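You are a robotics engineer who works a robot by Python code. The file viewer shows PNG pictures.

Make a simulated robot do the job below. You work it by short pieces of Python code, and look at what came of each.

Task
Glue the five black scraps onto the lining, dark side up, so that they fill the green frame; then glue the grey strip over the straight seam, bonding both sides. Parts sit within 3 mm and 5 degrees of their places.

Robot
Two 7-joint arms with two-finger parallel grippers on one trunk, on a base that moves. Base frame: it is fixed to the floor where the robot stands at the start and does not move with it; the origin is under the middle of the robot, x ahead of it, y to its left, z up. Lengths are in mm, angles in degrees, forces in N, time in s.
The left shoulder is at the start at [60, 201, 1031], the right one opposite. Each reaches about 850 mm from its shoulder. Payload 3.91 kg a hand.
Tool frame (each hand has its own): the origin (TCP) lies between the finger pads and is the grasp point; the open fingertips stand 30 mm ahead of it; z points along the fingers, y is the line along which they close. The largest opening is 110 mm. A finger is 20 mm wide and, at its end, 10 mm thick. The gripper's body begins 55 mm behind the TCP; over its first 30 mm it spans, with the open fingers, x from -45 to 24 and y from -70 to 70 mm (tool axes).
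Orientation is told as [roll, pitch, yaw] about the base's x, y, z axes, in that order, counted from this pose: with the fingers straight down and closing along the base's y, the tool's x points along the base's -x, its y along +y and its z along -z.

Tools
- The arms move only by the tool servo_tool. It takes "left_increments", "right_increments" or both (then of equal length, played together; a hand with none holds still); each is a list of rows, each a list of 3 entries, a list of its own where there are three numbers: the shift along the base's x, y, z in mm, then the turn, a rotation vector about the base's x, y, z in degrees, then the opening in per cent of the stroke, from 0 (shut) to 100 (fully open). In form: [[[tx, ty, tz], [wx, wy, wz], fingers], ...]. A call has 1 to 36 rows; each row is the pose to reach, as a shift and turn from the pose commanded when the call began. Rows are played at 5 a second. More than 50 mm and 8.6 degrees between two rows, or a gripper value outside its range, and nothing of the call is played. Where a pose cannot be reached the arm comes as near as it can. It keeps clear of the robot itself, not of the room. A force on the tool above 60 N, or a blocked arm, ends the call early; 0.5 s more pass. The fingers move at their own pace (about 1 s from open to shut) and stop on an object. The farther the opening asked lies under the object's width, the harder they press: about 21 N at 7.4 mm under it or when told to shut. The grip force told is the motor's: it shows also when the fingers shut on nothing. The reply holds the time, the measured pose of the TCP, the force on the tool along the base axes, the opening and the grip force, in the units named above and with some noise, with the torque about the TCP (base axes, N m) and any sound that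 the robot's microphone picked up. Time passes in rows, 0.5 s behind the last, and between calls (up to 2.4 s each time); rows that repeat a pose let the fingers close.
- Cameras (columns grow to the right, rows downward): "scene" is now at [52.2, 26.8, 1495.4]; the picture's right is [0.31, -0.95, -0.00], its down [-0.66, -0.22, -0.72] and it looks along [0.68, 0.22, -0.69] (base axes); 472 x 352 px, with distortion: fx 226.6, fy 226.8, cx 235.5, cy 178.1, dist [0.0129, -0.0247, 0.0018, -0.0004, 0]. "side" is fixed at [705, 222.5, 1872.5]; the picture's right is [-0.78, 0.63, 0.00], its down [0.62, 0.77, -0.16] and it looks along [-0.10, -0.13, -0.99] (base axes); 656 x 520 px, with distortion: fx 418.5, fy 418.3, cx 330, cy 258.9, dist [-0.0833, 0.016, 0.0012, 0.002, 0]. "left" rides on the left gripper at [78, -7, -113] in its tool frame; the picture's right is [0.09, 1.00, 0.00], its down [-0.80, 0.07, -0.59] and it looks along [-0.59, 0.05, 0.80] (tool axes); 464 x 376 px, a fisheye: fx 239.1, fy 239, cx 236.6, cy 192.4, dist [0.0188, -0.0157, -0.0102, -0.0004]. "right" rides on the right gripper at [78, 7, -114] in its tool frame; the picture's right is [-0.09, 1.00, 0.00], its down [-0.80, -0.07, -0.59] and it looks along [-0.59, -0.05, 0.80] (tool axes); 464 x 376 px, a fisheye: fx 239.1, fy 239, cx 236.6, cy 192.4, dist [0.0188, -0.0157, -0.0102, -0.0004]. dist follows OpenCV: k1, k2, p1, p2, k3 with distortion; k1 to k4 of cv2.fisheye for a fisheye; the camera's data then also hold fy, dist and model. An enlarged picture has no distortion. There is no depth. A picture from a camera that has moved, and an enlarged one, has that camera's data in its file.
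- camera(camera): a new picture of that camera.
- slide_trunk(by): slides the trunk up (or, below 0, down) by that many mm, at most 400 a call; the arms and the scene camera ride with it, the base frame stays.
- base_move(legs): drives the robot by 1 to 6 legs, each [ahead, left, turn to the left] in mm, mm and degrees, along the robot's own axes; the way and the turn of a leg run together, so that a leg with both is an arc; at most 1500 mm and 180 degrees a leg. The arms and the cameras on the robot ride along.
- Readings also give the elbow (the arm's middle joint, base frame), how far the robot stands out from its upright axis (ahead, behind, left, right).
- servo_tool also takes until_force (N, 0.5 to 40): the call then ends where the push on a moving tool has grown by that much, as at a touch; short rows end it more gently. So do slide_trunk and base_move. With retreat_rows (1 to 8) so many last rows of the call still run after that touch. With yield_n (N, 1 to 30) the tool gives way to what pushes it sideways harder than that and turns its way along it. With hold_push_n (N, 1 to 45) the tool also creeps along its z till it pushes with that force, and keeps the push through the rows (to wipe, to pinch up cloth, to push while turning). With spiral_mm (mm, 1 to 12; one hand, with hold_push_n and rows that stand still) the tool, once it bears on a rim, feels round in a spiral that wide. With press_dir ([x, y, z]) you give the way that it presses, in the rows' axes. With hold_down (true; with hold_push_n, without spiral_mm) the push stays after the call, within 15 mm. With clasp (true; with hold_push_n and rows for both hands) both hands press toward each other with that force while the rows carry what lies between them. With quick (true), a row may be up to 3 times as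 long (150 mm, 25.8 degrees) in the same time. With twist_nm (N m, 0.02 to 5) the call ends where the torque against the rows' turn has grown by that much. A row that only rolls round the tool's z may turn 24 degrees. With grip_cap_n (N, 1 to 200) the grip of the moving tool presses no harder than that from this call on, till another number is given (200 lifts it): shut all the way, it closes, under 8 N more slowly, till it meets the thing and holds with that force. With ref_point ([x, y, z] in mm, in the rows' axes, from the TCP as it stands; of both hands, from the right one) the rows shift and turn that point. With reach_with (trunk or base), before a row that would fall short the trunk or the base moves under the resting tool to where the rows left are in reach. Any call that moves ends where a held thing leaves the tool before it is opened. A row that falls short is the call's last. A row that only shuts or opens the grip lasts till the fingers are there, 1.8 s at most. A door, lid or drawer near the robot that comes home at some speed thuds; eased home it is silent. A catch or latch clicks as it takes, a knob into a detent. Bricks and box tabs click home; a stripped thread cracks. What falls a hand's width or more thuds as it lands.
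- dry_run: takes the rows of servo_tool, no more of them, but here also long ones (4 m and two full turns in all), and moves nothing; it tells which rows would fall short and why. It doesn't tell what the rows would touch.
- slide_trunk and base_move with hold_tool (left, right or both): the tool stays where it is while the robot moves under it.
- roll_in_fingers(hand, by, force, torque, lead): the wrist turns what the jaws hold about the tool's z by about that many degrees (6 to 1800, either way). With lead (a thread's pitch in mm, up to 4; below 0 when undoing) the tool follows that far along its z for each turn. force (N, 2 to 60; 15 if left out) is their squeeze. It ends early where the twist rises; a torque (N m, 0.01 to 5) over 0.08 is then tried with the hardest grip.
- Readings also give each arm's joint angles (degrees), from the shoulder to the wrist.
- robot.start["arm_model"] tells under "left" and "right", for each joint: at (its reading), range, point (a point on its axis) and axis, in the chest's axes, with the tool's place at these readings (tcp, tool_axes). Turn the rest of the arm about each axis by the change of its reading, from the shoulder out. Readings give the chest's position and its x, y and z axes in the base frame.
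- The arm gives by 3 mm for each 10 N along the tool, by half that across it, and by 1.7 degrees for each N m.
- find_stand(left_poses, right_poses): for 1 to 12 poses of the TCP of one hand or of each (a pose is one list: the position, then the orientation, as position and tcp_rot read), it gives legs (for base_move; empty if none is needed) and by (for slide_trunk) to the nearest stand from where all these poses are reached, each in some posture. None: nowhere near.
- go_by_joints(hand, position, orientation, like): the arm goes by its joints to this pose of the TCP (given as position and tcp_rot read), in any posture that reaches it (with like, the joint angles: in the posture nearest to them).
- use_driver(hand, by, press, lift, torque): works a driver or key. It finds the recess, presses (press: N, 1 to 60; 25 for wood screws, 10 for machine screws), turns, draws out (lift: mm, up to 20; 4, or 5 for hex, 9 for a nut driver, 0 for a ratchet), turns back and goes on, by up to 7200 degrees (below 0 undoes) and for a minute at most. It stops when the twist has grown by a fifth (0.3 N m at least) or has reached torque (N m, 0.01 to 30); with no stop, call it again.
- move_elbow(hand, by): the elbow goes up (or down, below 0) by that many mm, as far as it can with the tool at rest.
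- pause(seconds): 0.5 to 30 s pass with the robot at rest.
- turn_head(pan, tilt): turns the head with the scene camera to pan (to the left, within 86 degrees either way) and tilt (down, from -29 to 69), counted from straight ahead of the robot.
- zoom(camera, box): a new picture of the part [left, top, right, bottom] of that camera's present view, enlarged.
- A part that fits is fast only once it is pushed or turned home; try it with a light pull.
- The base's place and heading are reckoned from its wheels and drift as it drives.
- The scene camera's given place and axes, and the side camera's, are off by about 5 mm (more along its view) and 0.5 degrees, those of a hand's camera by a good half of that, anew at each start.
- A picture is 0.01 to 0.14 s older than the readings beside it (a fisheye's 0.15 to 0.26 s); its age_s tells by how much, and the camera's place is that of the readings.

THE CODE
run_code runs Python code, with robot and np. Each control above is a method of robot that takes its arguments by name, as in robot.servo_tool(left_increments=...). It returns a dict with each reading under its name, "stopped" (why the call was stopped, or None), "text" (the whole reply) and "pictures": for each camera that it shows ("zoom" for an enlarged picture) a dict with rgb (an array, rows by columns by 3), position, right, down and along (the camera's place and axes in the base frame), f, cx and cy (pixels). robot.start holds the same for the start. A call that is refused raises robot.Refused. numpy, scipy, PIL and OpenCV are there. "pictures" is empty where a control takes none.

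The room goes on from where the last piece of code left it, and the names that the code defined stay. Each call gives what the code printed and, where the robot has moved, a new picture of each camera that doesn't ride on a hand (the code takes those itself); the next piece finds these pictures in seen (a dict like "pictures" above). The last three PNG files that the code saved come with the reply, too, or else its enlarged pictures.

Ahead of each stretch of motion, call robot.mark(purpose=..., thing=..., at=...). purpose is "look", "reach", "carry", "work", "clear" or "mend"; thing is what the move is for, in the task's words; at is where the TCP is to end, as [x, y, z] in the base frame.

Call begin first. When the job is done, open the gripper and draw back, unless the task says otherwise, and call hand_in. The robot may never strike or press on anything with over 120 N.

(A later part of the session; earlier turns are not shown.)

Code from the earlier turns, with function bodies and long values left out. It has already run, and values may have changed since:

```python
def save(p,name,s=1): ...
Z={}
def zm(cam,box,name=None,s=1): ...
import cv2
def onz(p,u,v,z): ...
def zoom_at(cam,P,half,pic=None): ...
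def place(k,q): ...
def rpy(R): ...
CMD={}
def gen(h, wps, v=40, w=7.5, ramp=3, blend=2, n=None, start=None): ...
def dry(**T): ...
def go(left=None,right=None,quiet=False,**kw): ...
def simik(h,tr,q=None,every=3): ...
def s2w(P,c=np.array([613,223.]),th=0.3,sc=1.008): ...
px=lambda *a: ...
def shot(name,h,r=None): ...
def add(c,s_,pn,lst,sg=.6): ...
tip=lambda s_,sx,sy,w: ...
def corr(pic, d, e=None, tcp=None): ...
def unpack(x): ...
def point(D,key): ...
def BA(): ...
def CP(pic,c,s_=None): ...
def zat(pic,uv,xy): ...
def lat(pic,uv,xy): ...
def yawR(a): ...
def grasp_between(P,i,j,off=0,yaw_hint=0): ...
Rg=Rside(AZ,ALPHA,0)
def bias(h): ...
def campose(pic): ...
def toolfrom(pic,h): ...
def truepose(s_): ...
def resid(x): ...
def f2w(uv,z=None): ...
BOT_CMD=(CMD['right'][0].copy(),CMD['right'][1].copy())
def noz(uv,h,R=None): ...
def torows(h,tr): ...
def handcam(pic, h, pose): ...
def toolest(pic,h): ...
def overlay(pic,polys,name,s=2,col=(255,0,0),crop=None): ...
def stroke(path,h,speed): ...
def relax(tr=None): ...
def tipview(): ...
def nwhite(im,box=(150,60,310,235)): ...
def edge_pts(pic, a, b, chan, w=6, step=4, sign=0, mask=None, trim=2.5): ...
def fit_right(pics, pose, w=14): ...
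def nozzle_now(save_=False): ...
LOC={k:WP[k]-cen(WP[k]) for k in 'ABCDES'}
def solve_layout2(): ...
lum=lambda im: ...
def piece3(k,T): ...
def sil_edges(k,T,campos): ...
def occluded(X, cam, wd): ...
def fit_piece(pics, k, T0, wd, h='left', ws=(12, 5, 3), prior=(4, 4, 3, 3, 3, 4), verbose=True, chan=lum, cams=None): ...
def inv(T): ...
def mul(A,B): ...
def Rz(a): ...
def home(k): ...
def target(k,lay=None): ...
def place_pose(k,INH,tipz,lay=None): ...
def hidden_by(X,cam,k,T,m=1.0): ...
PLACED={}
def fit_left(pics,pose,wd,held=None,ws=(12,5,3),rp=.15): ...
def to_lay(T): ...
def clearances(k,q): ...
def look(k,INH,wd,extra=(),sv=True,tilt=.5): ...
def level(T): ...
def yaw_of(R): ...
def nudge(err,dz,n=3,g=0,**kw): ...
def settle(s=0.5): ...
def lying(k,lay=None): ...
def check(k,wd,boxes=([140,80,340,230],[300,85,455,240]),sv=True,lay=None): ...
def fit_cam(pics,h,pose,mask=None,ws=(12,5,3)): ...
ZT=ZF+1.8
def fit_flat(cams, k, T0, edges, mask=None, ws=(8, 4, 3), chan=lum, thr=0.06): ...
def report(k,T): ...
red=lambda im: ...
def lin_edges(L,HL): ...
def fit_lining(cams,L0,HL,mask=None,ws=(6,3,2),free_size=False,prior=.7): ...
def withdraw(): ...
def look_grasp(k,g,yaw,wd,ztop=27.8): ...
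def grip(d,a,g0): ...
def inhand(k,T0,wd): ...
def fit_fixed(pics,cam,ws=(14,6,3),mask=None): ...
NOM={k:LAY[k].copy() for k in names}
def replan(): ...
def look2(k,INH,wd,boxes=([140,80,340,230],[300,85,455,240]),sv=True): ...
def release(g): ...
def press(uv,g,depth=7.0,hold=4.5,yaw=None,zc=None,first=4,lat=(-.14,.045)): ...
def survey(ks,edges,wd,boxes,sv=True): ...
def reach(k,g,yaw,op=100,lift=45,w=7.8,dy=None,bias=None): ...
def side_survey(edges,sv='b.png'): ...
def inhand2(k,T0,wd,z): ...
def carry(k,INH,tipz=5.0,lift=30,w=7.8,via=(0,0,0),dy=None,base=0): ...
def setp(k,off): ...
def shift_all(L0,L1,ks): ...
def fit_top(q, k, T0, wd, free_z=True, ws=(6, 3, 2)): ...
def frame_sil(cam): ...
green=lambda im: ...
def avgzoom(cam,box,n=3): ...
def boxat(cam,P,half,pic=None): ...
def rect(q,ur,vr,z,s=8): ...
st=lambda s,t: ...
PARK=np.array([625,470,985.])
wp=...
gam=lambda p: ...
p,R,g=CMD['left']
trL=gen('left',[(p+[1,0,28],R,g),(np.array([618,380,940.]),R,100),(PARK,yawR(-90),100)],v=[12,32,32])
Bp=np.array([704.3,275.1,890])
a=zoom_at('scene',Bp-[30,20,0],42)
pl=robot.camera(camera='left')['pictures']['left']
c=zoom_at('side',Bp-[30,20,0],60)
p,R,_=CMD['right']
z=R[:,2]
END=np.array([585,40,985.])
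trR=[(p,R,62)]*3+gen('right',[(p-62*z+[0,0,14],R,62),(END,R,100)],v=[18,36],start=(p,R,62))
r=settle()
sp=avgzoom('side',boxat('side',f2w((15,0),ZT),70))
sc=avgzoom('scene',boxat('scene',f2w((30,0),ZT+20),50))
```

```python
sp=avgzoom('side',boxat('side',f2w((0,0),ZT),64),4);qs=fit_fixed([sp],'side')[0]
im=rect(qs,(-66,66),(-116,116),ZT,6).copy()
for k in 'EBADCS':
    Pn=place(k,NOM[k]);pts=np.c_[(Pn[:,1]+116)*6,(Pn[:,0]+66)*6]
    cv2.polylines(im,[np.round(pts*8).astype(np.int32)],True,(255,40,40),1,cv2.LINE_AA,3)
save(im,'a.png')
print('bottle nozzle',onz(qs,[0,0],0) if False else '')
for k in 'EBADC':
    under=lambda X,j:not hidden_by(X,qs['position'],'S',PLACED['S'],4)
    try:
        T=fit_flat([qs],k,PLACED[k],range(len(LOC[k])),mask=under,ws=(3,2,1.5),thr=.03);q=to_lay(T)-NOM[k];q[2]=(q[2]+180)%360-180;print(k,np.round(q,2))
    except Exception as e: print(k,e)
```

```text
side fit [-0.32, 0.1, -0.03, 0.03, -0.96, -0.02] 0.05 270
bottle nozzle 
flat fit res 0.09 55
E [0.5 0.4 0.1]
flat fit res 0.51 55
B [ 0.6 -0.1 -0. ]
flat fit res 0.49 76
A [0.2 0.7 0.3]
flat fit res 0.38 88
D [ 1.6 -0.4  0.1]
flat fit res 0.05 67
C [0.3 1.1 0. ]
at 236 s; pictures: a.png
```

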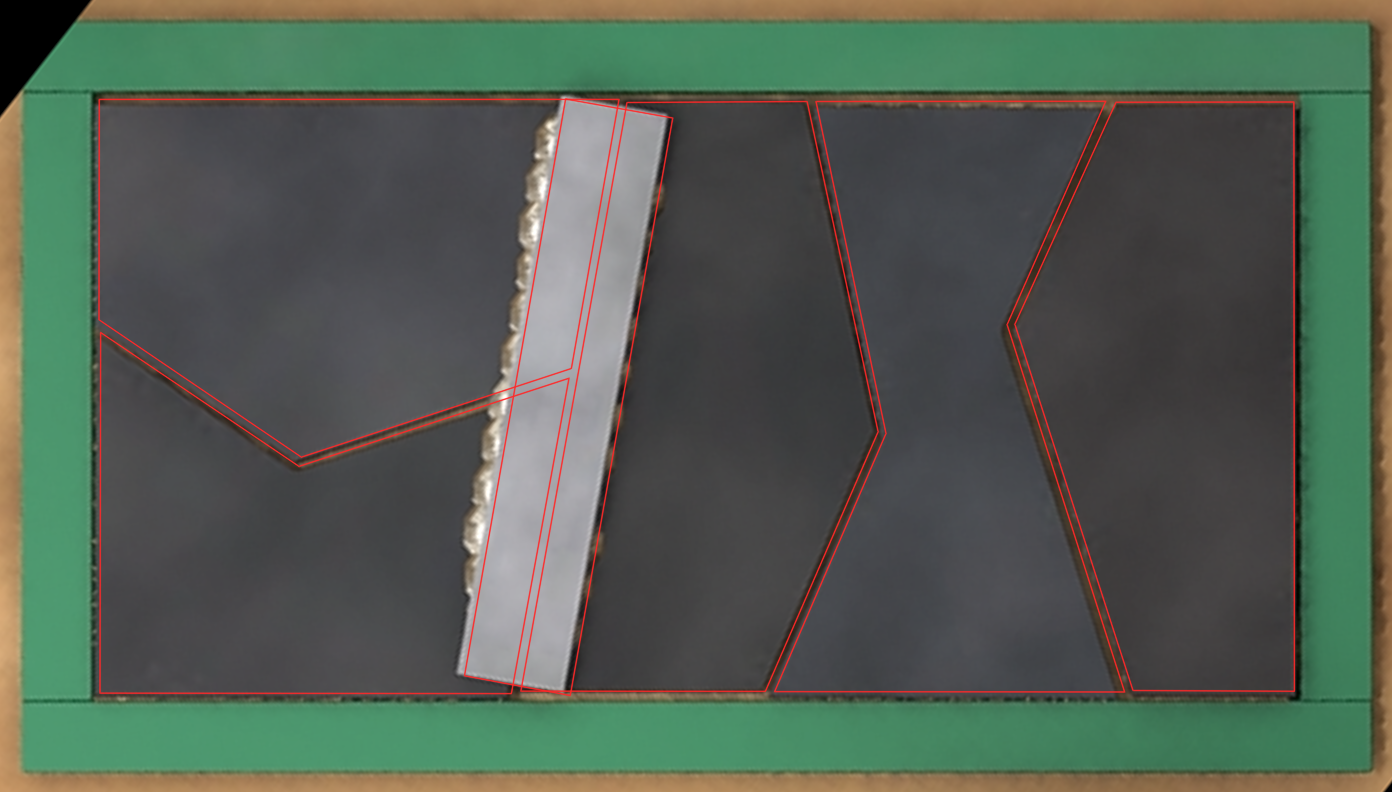

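Request:
hand_in()

```text
Handed in.
```

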